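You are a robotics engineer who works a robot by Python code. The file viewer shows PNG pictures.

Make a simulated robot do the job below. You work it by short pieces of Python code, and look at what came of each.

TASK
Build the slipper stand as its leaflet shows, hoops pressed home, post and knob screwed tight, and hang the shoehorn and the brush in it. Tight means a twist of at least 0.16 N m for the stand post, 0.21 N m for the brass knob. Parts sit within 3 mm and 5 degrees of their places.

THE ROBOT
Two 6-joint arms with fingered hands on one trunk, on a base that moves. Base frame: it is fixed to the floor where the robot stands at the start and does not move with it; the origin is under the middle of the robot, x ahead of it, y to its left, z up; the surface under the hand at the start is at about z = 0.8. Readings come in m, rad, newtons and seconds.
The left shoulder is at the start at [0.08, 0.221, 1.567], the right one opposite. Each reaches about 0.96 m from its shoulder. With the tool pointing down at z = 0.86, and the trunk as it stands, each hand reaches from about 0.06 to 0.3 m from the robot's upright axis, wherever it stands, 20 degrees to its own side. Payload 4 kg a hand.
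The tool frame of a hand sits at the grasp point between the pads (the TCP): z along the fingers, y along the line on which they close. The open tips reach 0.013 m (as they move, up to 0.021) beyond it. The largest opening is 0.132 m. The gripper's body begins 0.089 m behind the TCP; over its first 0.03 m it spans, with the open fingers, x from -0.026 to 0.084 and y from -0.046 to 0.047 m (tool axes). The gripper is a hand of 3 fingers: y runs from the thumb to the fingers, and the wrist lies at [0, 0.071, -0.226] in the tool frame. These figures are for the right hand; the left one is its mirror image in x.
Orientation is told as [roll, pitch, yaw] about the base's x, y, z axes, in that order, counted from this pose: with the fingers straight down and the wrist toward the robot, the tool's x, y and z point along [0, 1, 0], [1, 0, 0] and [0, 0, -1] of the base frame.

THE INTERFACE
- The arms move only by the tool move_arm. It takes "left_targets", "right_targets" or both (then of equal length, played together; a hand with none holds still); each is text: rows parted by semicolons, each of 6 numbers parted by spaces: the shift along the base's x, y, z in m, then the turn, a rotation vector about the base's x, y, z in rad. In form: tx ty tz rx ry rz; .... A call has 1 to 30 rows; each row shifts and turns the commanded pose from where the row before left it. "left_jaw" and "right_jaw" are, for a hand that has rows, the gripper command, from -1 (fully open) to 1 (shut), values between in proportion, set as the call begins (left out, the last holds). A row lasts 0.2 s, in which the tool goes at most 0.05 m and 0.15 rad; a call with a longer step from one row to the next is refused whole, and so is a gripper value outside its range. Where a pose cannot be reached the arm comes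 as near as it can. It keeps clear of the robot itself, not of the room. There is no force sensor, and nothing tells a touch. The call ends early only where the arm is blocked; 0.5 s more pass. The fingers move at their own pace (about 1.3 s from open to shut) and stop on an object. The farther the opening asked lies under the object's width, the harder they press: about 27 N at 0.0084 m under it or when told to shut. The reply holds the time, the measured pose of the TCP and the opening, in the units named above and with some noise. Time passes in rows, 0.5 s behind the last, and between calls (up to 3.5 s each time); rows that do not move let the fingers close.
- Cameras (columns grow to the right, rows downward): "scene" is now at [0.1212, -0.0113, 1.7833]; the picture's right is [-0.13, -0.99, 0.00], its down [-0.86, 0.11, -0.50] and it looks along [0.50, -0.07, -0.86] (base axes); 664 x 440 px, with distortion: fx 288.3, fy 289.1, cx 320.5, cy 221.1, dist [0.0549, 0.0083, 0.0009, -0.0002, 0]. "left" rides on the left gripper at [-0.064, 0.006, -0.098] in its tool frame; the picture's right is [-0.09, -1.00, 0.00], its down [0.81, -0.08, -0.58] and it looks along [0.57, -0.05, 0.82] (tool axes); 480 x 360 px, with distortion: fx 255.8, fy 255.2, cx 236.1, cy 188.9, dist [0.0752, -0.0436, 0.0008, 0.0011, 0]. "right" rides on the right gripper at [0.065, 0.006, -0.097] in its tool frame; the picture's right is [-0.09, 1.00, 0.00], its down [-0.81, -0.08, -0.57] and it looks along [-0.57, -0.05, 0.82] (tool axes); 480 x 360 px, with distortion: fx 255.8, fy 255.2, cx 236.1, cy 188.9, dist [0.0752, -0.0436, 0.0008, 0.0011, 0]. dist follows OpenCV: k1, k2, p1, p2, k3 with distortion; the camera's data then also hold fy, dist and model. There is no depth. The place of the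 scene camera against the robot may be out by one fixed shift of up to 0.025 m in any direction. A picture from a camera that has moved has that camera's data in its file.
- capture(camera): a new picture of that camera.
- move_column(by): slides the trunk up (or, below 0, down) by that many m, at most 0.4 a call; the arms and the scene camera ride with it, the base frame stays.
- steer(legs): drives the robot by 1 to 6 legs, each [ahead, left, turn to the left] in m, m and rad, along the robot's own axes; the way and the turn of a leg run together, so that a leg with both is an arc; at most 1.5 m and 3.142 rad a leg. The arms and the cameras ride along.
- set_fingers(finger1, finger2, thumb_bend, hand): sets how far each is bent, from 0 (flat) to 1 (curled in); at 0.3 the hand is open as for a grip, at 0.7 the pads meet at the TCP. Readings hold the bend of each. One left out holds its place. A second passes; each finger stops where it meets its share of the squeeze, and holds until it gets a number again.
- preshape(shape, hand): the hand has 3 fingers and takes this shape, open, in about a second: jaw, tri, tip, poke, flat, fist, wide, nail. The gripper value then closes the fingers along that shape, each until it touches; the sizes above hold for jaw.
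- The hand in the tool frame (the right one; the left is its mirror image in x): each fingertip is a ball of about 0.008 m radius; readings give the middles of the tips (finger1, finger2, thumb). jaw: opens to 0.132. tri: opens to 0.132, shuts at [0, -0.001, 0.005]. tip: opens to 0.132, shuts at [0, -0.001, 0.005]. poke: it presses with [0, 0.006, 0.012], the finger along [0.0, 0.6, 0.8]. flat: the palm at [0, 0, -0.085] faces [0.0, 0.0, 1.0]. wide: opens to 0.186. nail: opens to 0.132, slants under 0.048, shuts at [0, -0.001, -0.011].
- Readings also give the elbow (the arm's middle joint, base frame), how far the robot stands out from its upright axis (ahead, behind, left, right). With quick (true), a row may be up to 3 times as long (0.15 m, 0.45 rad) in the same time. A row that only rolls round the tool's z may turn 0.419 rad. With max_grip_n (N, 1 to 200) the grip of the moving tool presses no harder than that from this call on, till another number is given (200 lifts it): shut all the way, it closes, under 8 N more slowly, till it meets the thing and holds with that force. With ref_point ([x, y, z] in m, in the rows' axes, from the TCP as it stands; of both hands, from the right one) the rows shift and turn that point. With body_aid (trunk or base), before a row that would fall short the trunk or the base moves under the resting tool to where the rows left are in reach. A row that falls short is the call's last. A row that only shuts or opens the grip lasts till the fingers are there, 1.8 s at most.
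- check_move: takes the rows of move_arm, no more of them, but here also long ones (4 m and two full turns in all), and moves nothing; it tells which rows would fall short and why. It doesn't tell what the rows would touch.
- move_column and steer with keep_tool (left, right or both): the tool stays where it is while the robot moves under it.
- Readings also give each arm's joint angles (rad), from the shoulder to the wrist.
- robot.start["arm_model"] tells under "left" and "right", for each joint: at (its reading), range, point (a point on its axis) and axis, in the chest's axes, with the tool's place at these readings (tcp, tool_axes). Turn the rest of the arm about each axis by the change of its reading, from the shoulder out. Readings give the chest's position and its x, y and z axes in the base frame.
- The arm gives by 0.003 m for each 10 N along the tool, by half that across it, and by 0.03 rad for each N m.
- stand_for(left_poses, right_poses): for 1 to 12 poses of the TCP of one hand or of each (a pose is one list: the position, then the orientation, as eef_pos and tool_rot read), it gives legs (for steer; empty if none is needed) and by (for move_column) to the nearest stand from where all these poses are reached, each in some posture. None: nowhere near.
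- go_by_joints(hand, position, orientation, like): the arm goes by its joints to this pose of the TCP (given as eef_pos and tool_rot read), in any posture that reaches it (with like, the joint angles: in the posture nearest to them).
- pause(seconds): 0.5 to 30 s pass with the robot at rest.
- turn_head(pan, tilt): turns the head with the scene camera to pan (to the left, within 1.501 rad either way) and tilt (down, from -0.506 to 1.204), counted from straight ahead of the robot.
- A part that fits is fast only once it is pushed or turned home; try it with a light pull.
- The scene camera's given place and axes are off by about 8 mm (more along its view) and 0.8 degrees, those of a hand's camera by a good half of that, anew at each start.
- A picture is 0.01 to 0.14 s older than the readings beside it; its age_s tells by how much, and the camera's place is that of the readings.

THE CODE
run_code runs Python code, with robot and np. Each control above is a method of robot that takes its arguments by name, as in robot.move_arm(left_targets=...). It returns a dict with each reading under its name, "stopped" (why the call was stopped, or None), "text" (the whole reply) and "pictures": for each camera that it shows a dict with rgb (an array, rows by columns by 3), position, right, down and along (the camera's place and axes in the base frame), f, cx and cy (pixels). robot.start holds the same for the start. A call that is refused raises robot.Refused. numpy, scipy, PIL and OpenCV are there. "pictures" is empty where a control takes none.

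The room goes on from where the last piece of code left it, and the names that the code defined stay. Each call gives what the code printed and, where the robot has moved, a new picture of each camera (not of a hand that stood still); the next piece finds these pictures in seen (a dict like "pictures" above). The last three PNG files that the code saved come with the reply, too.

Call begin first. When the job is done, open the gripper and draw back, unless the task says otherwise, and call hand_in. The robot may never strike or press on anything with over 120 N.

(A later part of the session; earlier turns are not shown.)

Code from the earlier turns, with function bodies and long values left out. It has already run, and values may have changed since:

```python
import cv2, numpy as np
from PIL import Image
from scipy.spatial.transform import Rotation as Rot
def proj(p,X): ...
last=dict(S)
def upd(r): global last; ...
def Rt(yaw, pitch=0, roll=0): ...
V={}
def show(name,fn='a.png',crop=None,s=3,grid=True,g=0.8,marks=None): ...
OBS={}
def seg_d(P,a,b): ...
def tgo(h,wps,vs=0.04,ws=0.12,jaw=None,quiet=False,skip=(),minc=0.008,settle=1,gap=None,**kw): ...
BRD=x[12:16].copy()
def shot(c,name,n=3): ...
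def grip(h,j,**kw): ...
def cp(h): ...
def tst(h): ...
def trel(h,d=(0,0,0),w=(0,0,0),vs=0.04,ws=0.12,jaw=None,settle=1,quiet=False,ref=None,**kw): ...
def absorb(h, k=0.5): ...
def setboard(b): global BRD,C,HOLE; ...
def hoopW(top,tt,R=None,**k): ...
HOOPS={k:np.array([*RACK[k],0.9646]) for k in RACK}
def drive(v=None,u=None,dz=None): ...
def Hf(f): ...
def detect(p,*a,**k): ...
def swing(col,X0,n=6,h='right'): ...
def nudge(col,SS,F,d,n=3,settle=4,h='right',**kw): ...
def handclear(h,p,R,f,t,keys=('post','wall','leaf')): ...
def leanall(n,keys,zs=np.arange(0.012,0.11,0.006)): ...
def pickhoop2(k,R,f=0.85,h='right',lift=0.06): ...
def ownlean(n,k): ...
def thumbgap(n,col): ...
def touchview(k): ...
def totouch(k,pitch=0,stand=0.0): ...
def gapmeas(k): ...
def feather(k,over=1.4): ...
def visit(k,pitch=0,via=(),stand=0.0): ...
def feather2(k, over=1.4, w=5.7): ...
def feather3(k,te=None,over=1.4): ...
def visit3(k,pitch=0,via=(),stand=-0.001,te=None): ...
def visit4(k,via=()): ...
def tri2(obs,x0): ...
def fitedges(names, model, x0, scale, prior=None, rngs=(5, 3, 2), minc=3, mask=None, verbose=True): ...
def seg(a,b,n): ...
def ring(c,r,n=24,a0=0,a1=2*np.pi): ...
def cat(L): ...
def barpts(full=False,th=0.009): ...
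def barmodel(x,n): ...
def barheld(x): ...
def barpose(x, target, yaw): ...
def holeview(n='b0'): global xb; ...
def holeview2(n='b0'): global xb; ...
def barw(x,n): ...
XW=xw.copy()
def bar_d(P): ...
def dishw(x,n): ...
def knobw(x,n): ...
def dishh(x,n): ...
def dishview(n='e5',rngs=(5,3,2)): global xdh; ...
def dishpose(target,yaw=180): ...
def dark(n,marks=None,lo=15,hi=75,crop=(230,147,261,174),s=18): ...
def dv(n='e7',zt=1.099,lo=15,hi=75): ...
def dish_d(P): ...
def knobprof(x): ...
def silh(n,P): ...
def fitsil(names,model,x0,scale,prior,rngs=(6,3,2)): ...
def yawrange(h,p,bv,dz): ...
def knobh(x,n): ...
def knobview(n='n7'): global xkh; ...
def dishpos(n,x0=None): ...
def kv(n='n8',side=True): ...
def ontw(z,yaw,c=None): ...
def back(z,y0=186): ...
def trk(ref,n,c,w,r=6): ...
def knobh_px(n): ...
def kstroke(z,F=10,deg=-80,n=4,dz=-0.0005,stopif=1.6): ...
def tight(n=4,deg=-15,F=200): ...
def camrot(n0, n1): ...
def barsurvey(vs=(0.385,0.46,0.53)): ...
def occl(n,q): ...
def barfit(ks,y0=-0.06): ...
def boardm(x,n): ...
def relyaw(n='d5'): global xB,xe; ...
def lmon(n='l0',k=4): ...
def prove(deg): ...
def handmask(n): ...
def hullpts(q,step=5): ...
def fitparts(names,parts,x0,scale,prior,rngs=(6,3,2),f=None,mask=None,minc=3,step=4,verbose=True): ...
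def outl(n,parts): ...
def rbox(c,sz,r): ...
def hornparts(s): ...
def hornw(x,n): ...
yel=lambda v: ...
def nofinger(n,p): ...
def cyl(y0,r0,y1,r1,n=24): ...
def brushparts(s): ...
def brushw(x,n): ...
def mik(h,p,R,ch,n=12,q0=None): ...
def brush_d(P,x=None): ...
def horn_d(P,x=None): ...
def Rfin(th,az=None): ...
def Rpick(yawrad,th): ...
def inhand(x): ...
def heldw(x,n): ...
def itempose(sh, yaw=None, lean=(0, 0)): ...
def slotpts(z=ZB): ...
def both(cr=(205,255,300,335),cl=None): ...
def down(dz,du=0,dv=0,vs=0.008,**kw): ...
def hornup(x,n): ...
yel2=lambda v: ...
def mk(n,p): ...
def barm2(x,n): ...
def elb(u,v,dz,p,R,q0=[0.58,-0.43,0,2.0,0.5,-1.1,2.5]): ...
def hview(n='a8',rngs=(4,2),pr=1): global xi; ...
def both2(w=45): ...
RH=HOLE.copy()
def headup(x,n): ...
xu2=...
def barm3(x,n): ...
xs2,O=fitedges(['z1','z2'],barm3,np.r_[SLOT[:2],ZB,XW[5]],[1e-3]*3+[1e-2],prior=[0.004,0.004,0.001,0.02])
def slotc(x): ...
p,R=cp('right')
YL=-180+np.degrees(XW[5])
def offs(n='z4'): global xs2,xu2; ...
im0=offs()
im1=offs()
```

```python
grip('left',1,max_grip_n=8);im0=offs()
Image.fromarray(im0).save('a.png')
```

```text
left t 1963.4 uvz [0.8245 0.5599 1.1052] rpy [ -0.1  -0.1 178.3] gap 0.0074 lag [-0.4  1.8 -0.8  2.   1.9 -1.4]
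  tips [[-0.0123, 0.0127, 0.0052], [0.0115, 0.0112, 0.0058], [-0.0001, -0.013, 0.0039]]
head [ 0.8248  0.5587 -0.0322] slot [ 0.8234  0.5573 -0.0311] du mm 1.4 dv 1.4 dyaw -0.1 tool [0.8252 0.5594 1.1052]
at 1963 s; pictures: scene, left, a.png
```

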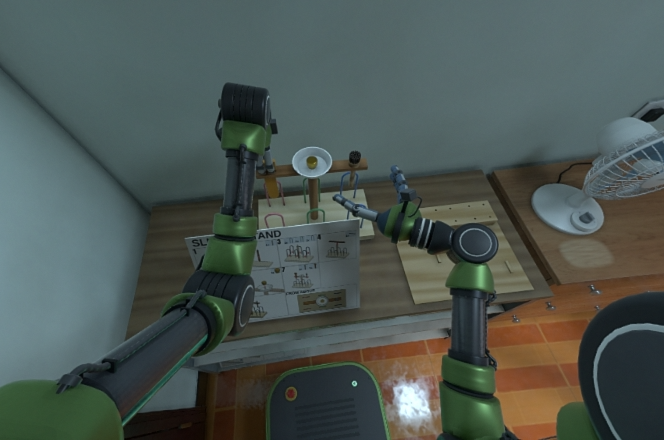

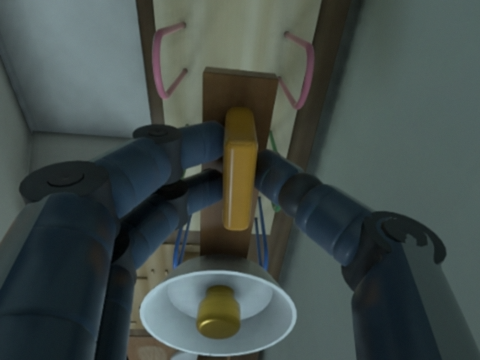

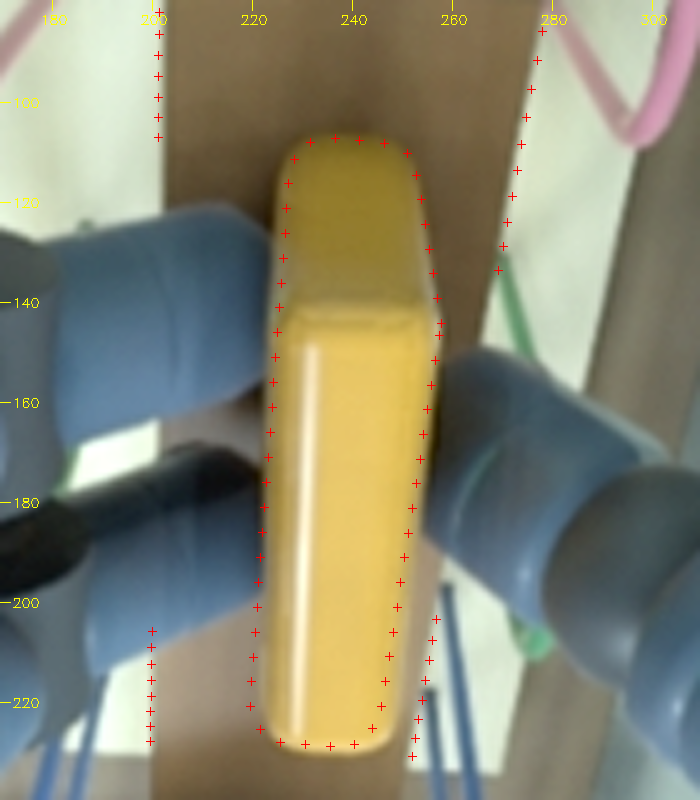

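```python
trel('left',(-0.0014,-0.0012,0.0005),settle=3,quiet=True);im0=offs()
grip('left',0.5);im1=offs()
Image.fromarray(np.hstack([im0,im1])).save('a.png')
```

```text
head [ 0.8241  0.5562 -0.0247] slot [ 0.824   0.5573 -0.0113] du mm 0.0 dv -1.1 dyaw -0.8 tool [0.8243 0.5574 1.1057]
left t 1966.0 uvz [0.8246 0.5579 1.105 ] rpy [ -0.1  -0.1 178.3] gap 0.0325 lag [ 1.2  1.1 -1.5  2.   1.9 -1.4]
  tips [[-0.0117, 0.0246, 0.0046], [0.0117, 0.0239, 0.0048], [-0.0003, -0.0259, 0.0046]]
head [0.8245 0.5567 0.0278] slot [ 0.8236  0.5573 -0.0268] du mm 0.9 dv -0.6 dyaw 3.1 tool [0.8242 0.5574 1.1058]
at 1966 s; pictures: scene, left, a.png
```

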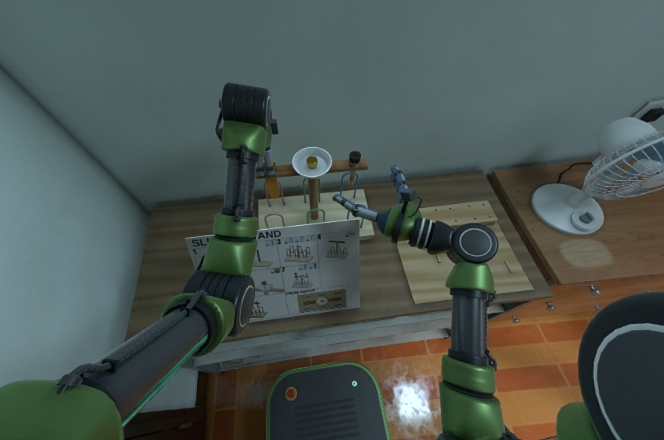

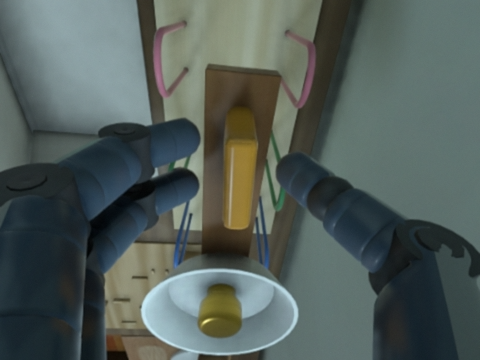

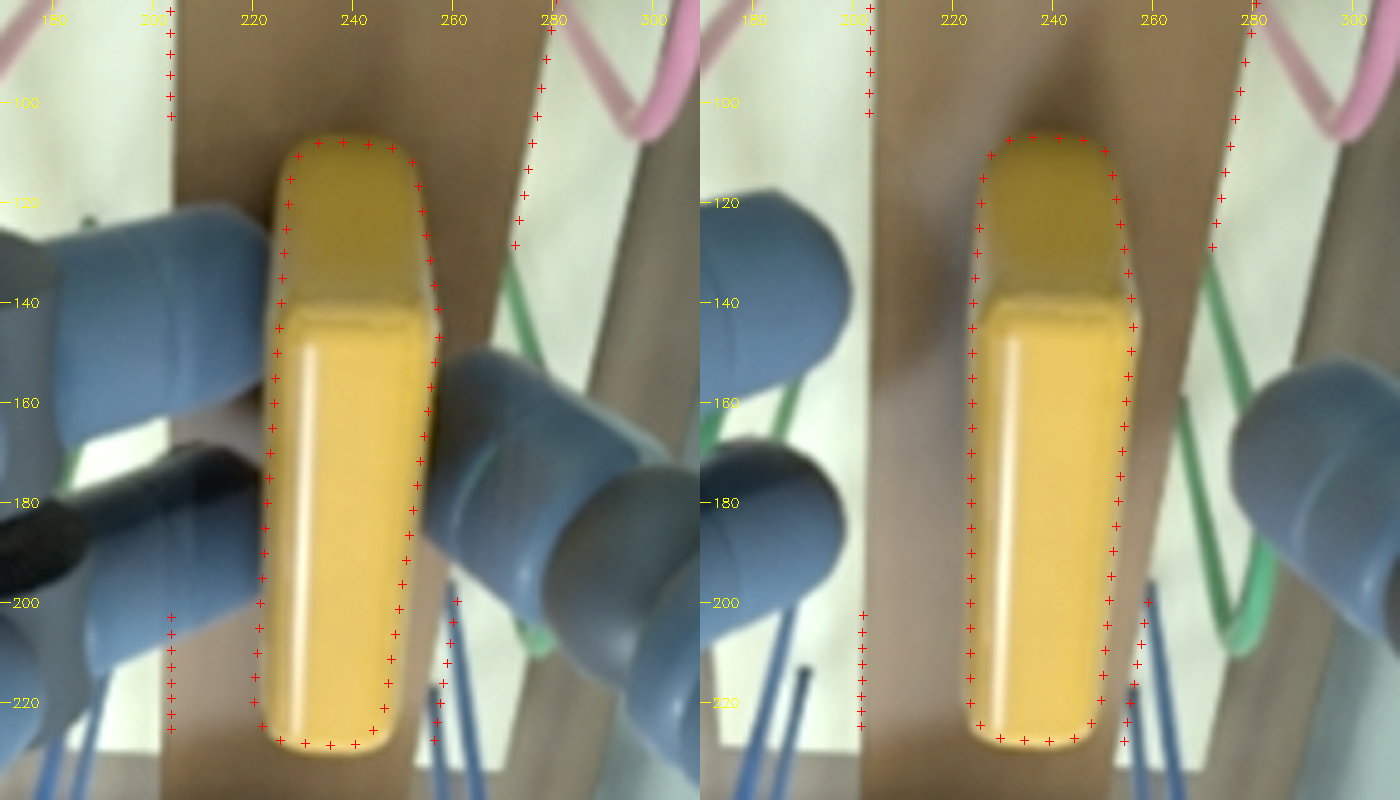

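```python
trel('left',(0,0,0.055),vs=0.015,settle=1,quiet=True)
tgo('left',[(np.array([0.83,0.62,1.18]),Rt(-165)),(np.array([0.84,0.70,1.17]),Rt(-160,0,-10))],settle=3,jaw=-1);shot('left','z5',8)
tgo('left',[(np.array([0.84,0.76,1.10]),Rt(-160,0,-10))],settle=3);shot('left','z6',8);shot('right','z7',8)
KS=['F0','B0','F1','B1','F2','B2']
for n in ('z5','z6'): print(n,leanall(n,KS))
def hoopmarks(n): return np.vstack([proj(V[n],hoopW(HOOPS[k],np.linspace(-2,2,13),L=0.1)) for k in KS])
Image.fromarray(np.hstack([show('z5',None,(100,0,340,330),3.5,marks=hoopmarks('z5')),show('z6',None,(100,30,340,360),3.5,marks=hoopmarks('z6'))])).save('a.png');show('z7','b.png',(70,80,370,360),4,marks=hoopmarks('z7'))
```

```text
near {'horn': (np.float64(0.038), 'ftip', 0)}
left t 1969.3 uvz [0.8384 0.7022 1.1706] rpy [   9.5   -3.3 -160.3] gap 0.1308 lag [-1.6  2.2  0.6 -0.9 -2.9 -0.2]
left t 1970.5 uvz [0.84   0.7624 1.1   ] rpy [   9.5   -3.4 -160.3] gap 0.1308 lag [ 0.   2.4  0.  -1.5 -1.  -0.2]
z5 {'F0': ['--', '4.4(@-1.6 n17)'], 'B0': ['--', '-0.7(@-1.1 n17)'], 'F1': ['0.0(@-1.1 n14)', '0.2(@-1.8 n17)'], 'B1': ['0.4(@-1.5 n16)', '0.5(@-1.8 n17)'], 'F2': ['0.2(@-1.2 n14)', '0.2(@-2.2 n17)'], 'B2': ['0.3(@-1.8 n16)', '0.1(@-1.7 n17)']}
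z6 {'F0': ['--', '2.7(@-0.6 n17)'], 'B0': ['--', '-0.9(@-0.9 n11)'], 'F1': ['-0.6(@-0.8 n9)', '0.1(@-1.5 n17)'], 'B1': ['0.4(@-1.2 n16)', '0.6(@-1.6 n17)'], 'F2': ['0.4(@-1.1 n16)', '0.4(@-2.1 n17)'], 'B2': ['0.7(@-1.7 n16)', '0.5(@-1.7 n17)']}
at 1971 s; pictures: scene, left, a.png, b.png
```

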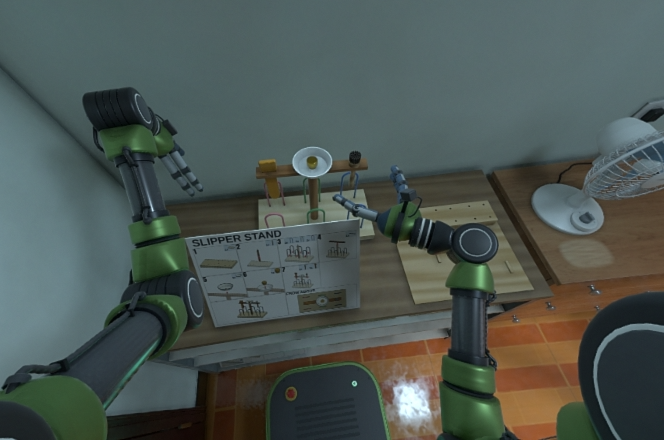

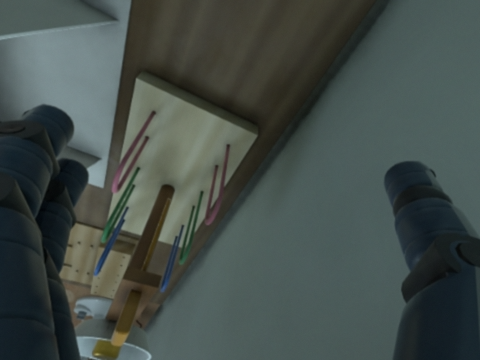

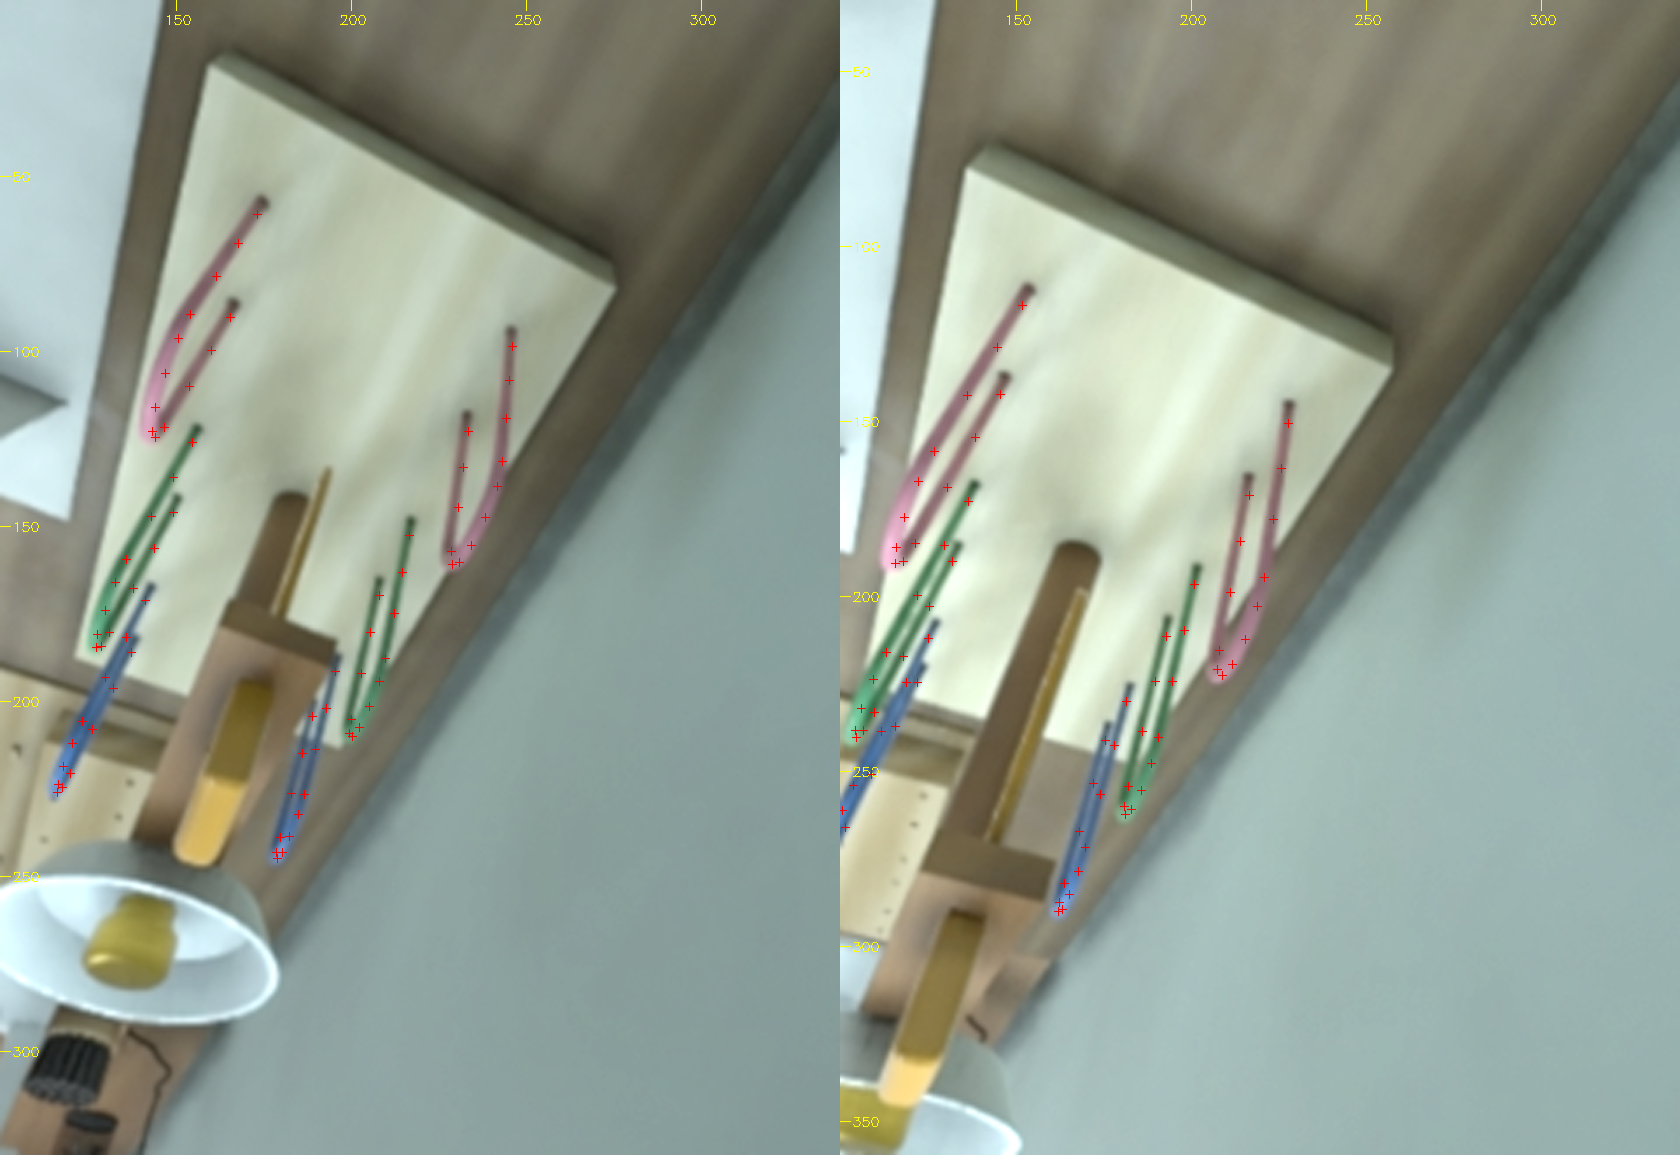

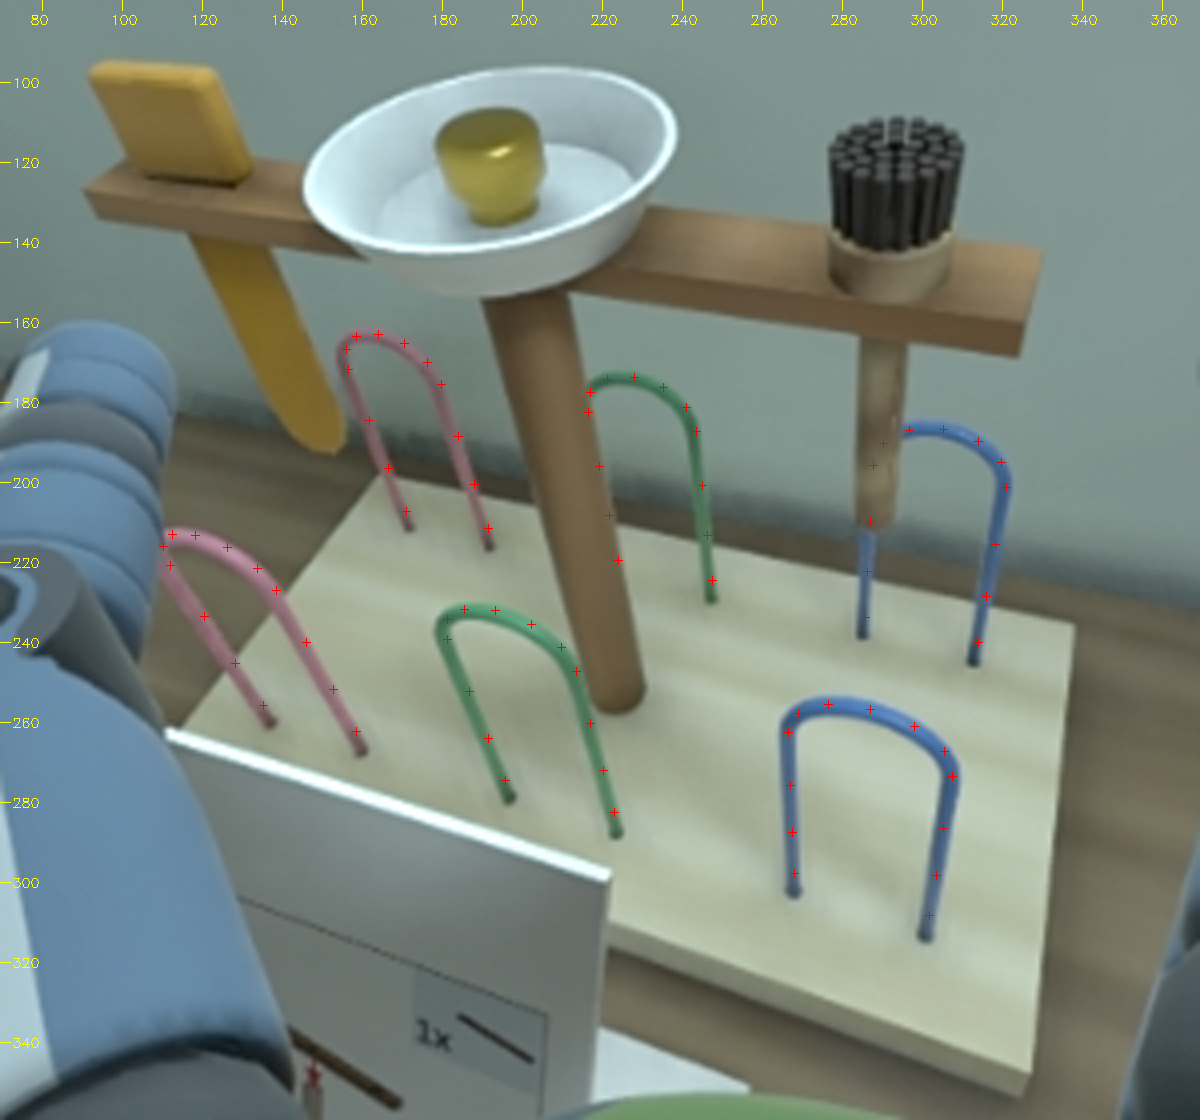

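```python
p,R=cp('right');tgo('right',[(np.array([0.66,0.17,1.2]),R)],settle=1)
tgo('left',[(np.array([0.83,0.74,1.19]),Rt(-160,0,-5)),(np.array([0.76,0.55,1.19]),Rt(-170)),(np.array([0.74,0.38,1.16]),Rt(-175))],settle=3);shot('left','z8',8)
tgo('left',[(np.array([0.735,0.335,1.15]),Rt(-175))],settle=3);shot('left','z9',8)
for n in ('z8','z9'): print(n,leanall(n,['F0','B0']))
Image.fromarray(np.hstack([show(n,None,(150,0,400,220),3.6,marks=hoopmarks(n)) for n in('z8','z9')])).save('a.png')
```

```text
right t 1972.3 uvz [0.659  0.1702 1.1979] rpy [ 81.8   0.3 -69.8] gap 0.1314 lag [-1.   0.2 -2.1  2.6  0.5  0.2]
left t 1975.9 uvz [0.7402 0.3786 1.1601] rpy [   0.    -0.1 -175. ] gap 0.1308 lag [ 0.2 -1.4  0.1 -0.2  2.  -0.6]
near {'brush': (np.float64(0.014), 'ttip', 1)}
left t 1977.1 uvz [0.7348 0.3344 1.1493] rpy [   0.    -0.2 -175. ] gap 0.1308 lag [-0.2 -0.6 -0.7 -0.3  3.  -0.6]
z8 {'F0': ['3.9(@-0.7 n5)', '0.0(@-0.5 n17)'], 'B0': ['-4.7(@-0.1 n7)', '-6.6(@-0.0 n8)']}
z9 {'F0': ['4.2(@-1.1 n10)', '0.4(@-0.6 n17)'], 'B0': ['--', '-12.8(@3.5 n12)']}
at 1977 s; pictures: scene, right, left, a.png
```

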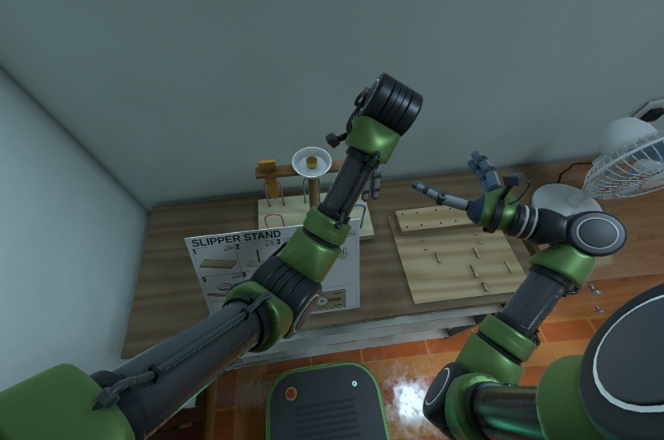

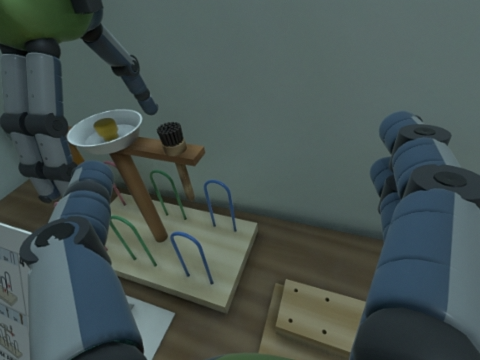

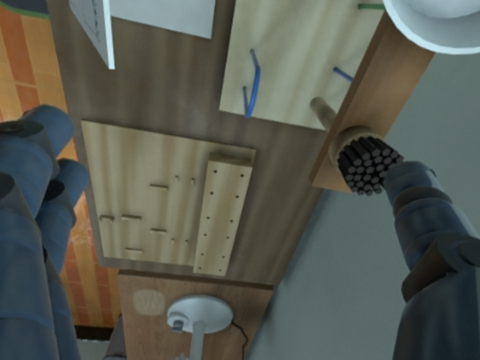

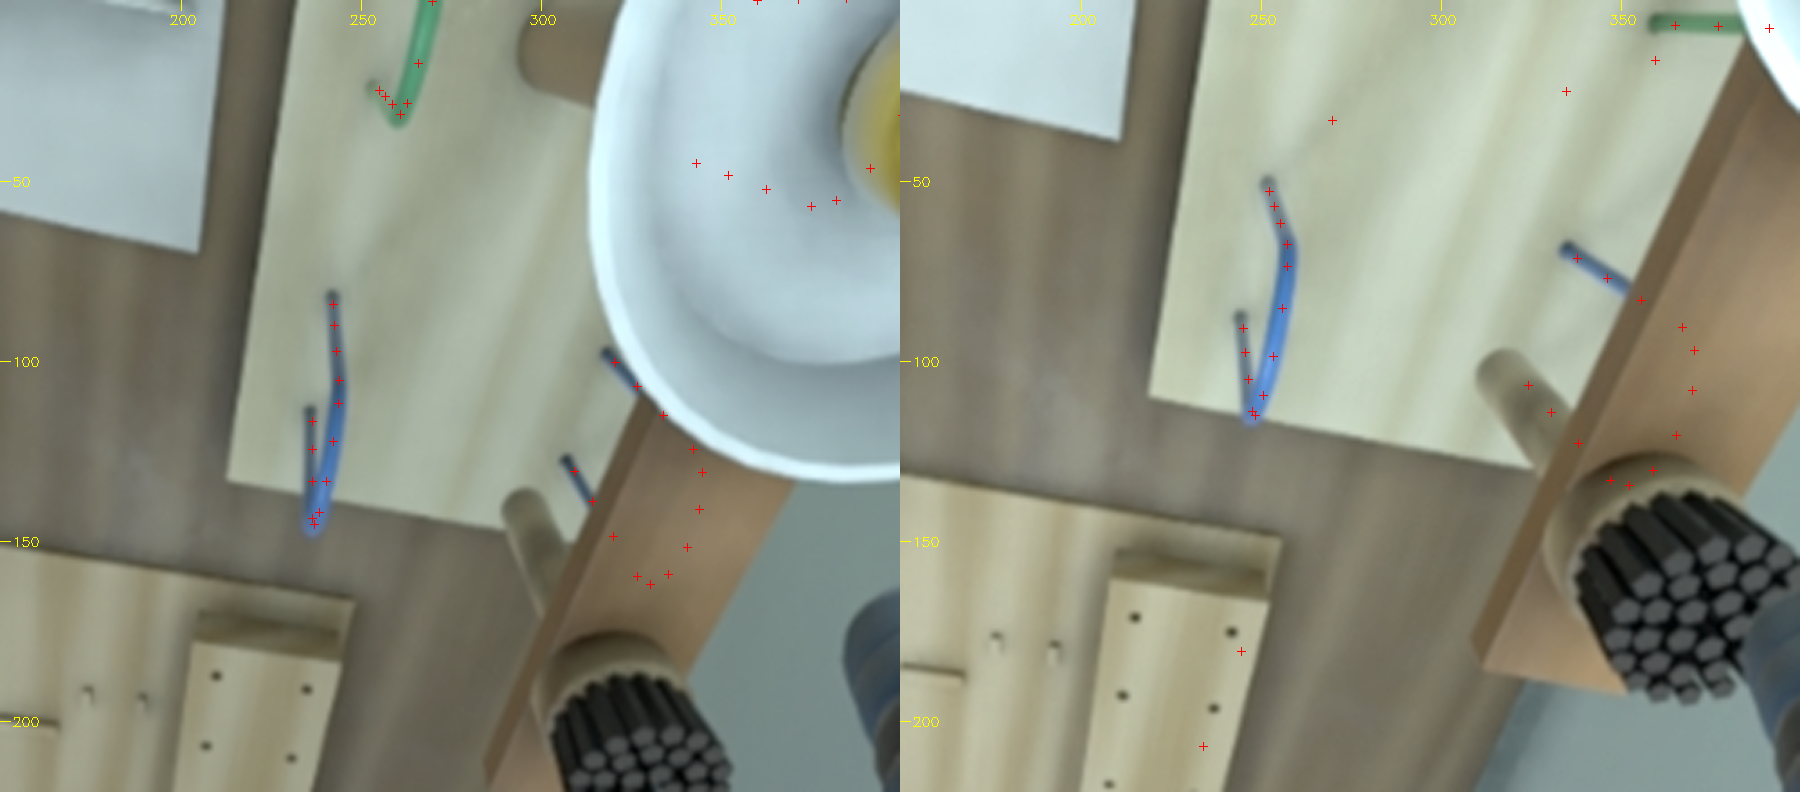

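```python
tgo('left',[(np.array([0.73,0.335,1.21]),Rt(-175)),(np.array([0.72,0.55,1.24]),Rt(-165)),(np.array([0.68,0.76,1.24]),Rt(-145,0,-6))],settle=2,jaw=-1)
p,R=cp('right');tgo('right',[(np.array([0.66,0.26,1.22]),R)],settle=3,jaw=-1)
upd(robot.pause(seconds=2.0))
shot('scene','s0',10);shot('right','z7',8)
show('s0','a.png',(175,135,385,335),7,grid=False);show('z7','b.png',s=2.5,grid=False);tst('left');tst('right')
```

```text
Traceback (most recent call last):
  File "code306", line 1, in <module>
    tgo('left',[(np.array([0.73,0.335,1.21]),Rt(-175)),(np.array([0.72,0.55,1.24]),Rt(-165)),(np.array([0.68,0.76,1.24]),Rt(-145,0,-6))],settle=2,jaw=-1)
    ~~~^^^^^^^^^^^^^^^^^^^^^^^^^^^^^^^^^^^^^^^^^^^^^^^^^^^^^^^^^^^^^^^^^^^^^^^^^^^^^^^^^^^^^^^^^^^^^^^^^^^^^^^^^^^^^^^^^^^^^^^^^^^^^^^^^^^^^^^^^^^^^^^^^^
  File "code17", line 63, in tgo
    if e>0.004: raise RuntimeError('not reachable err %.4f margin %.2f'%(e,m))
                ^^^^^^^^^^^^^^^^^^^^^^^^^^^^^^^^^^^^^^^^^^^^^^^^^^^^^^^^^^^^^^
RuntimeError: not reachable err 0.0258 margin 0.00
at 1977 s; pictures: none, as the robot has not moved
```

```python
tgo('left',[(np.array([0.735,0.335,1.195]),Rt(-170)),(np.array([0.76,0.50,1.21]),Rt(-155)),(np.array([0.78,0.77,1.22]),Rt(-140,0,-3))],settle=2,jaw=-1)
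p,R=cp('right');tgo('right',[(np.array([0.66,0.26,1.22]),R)],settle=3,jaw=-1)
upd(robot.pause(seconds=2.0))
shot('scene','s0',10);shot('right','z7',8)
show('s0','a.png',(175,135,385,335),7,grid=False);show('z7','b.png',s=2.5,grid=False);tst('left');tst('right')
```

```text
near {'brush': (np.float64(0.036), 'ttip', 0)}
left t 1980.6 uvz [0.7803 0.7691 1.2208] rpy [   2.2   -1.9 -139.9] gap 0.1308 lag [ 0.3 -0.9  0.8  0.6  1.   2.4]
right t 1981.9 uvz [0.6589 0.2614 1.2185] rpy [ 81.8   0.3 -69.9] gap 0.1314 lag [-1.1  1.4 -1.5  1.4  1.1 -2.8]
left t 1983.9 uvz [0.7805 0.7695 1.2206] rpy [   2.2   -1.9 -139.9] gap 0.1308 lag [ 0.5 -0.4  0.6  0.6  1.   2.4]
right t 1983.9 uvz [0.6589 0.2615 1.2185] rpy [ 81.8   0.2 -69.9] gap 0.1314 lag [-1.   1.5 -1.5 -0.5  0.4 -1.8]
at 1984 s; pictures: scene, right, left, a.png, b.png
```

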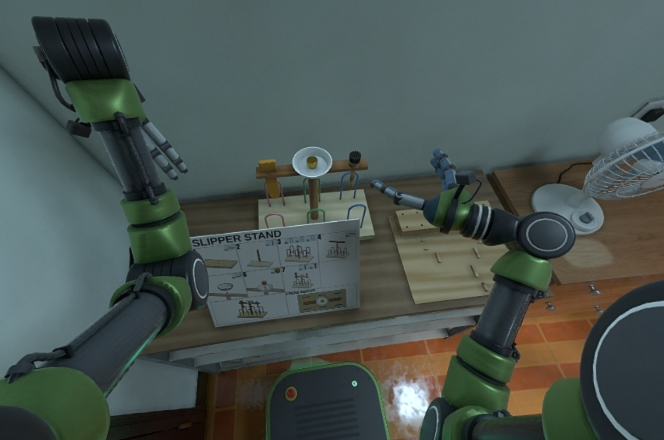

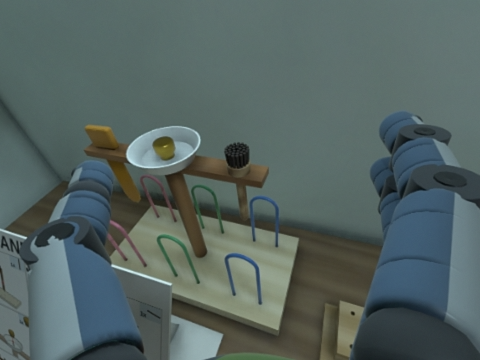

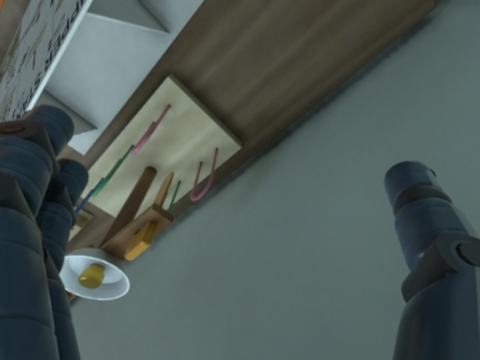

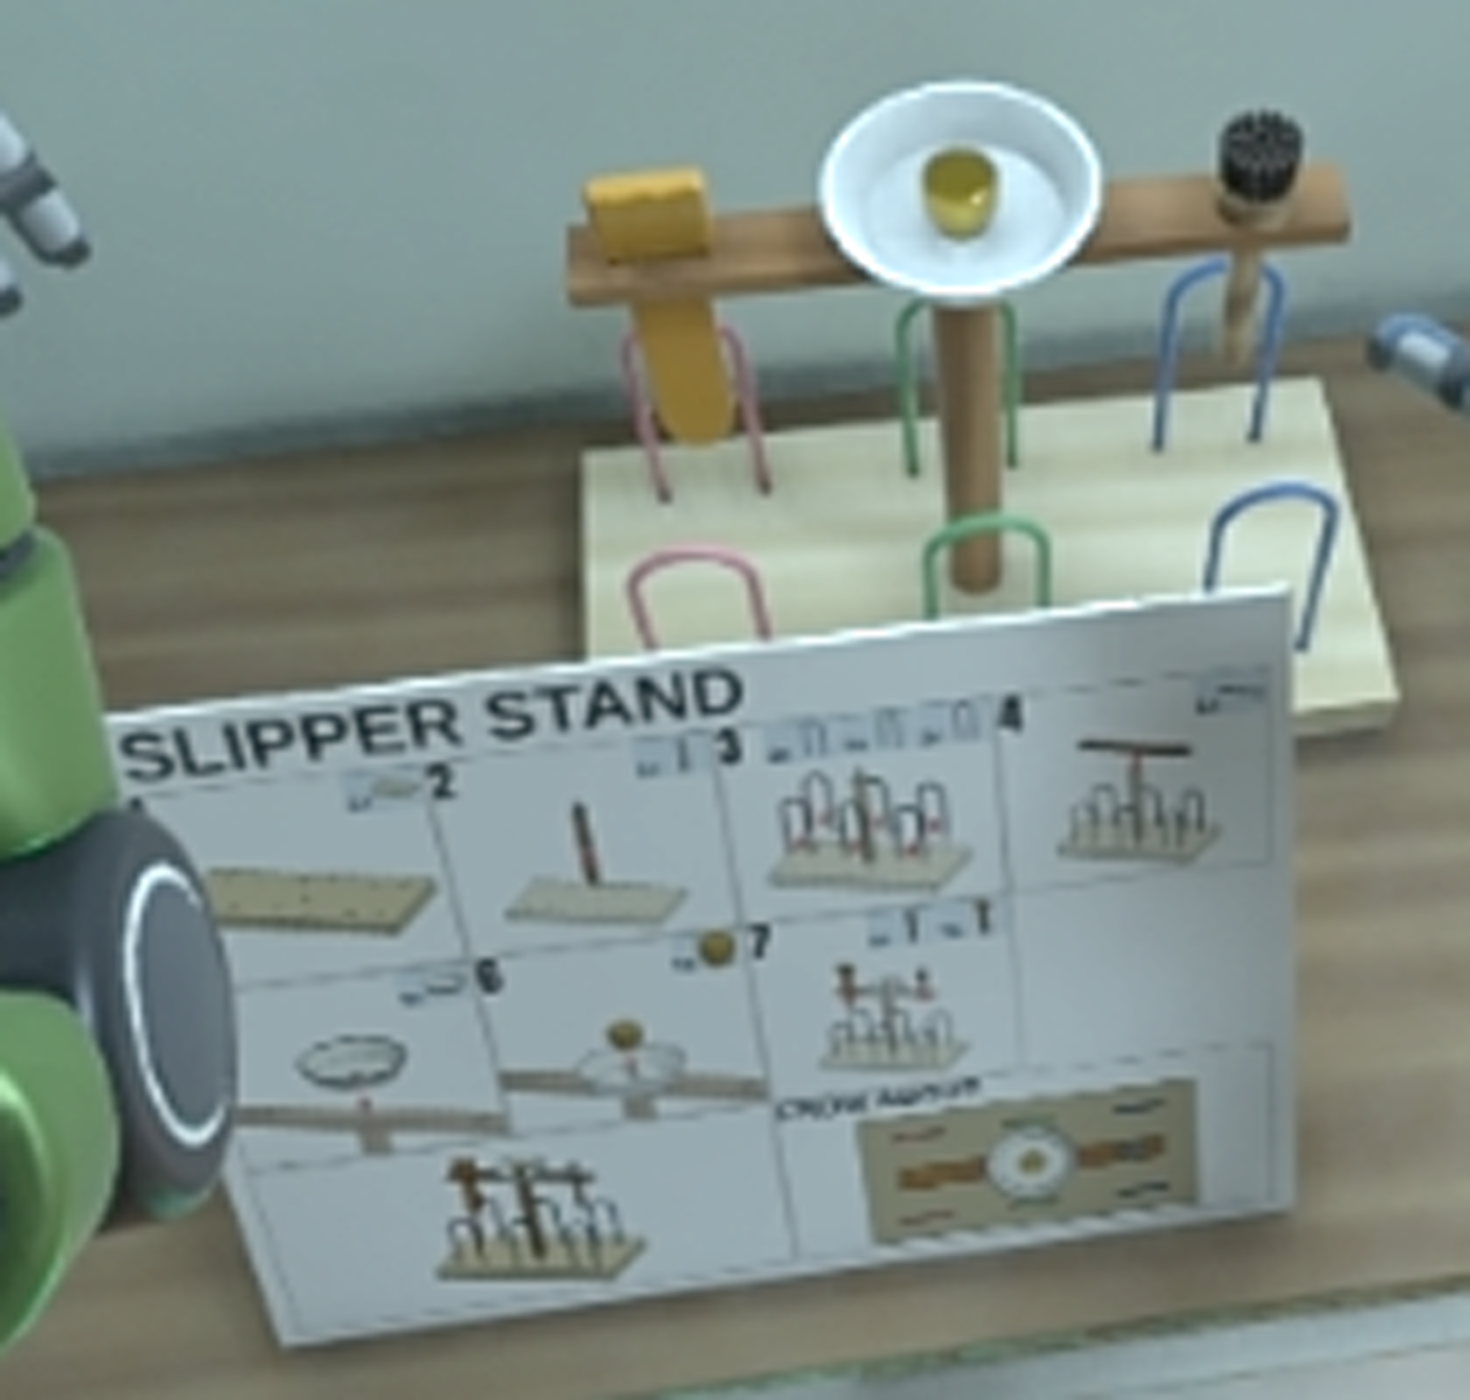

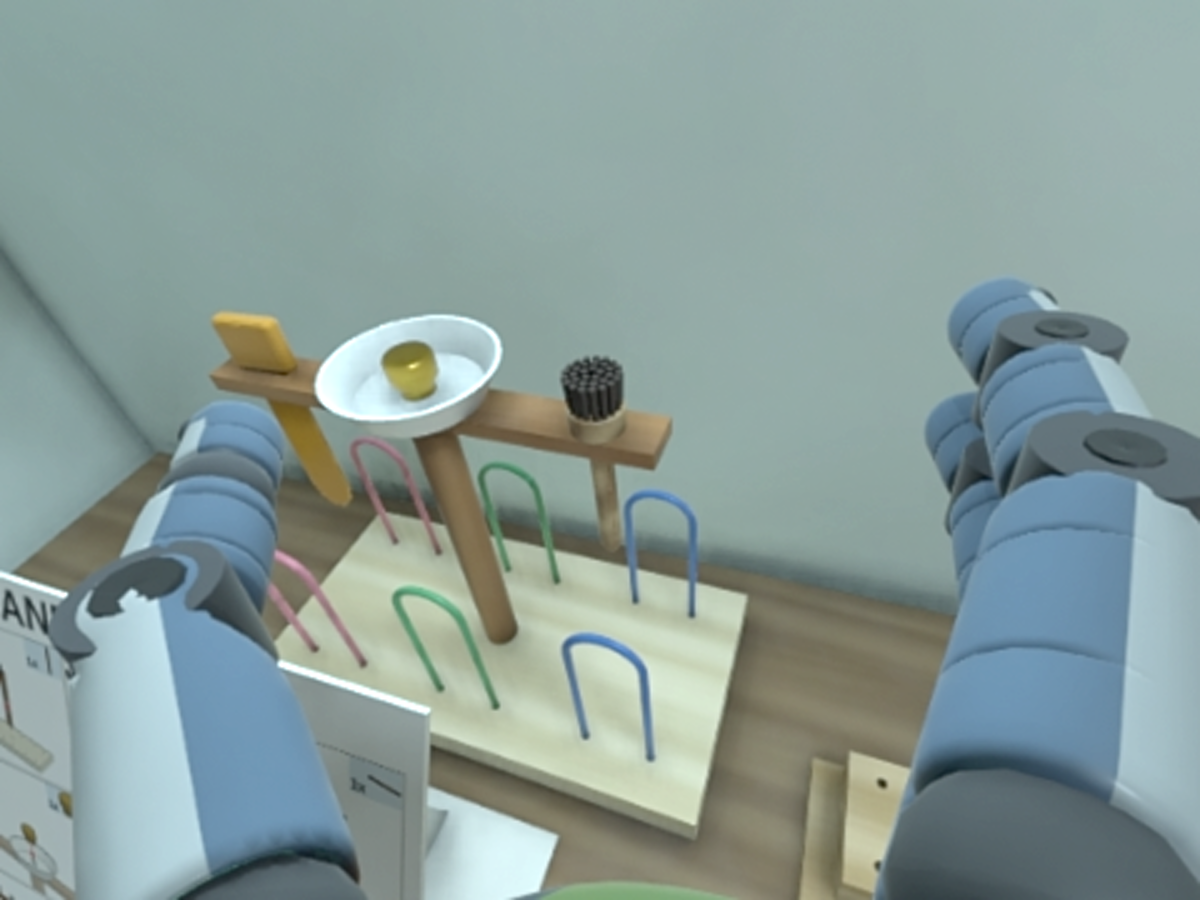

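Request:
hand_in()

```text
Handed in.
```

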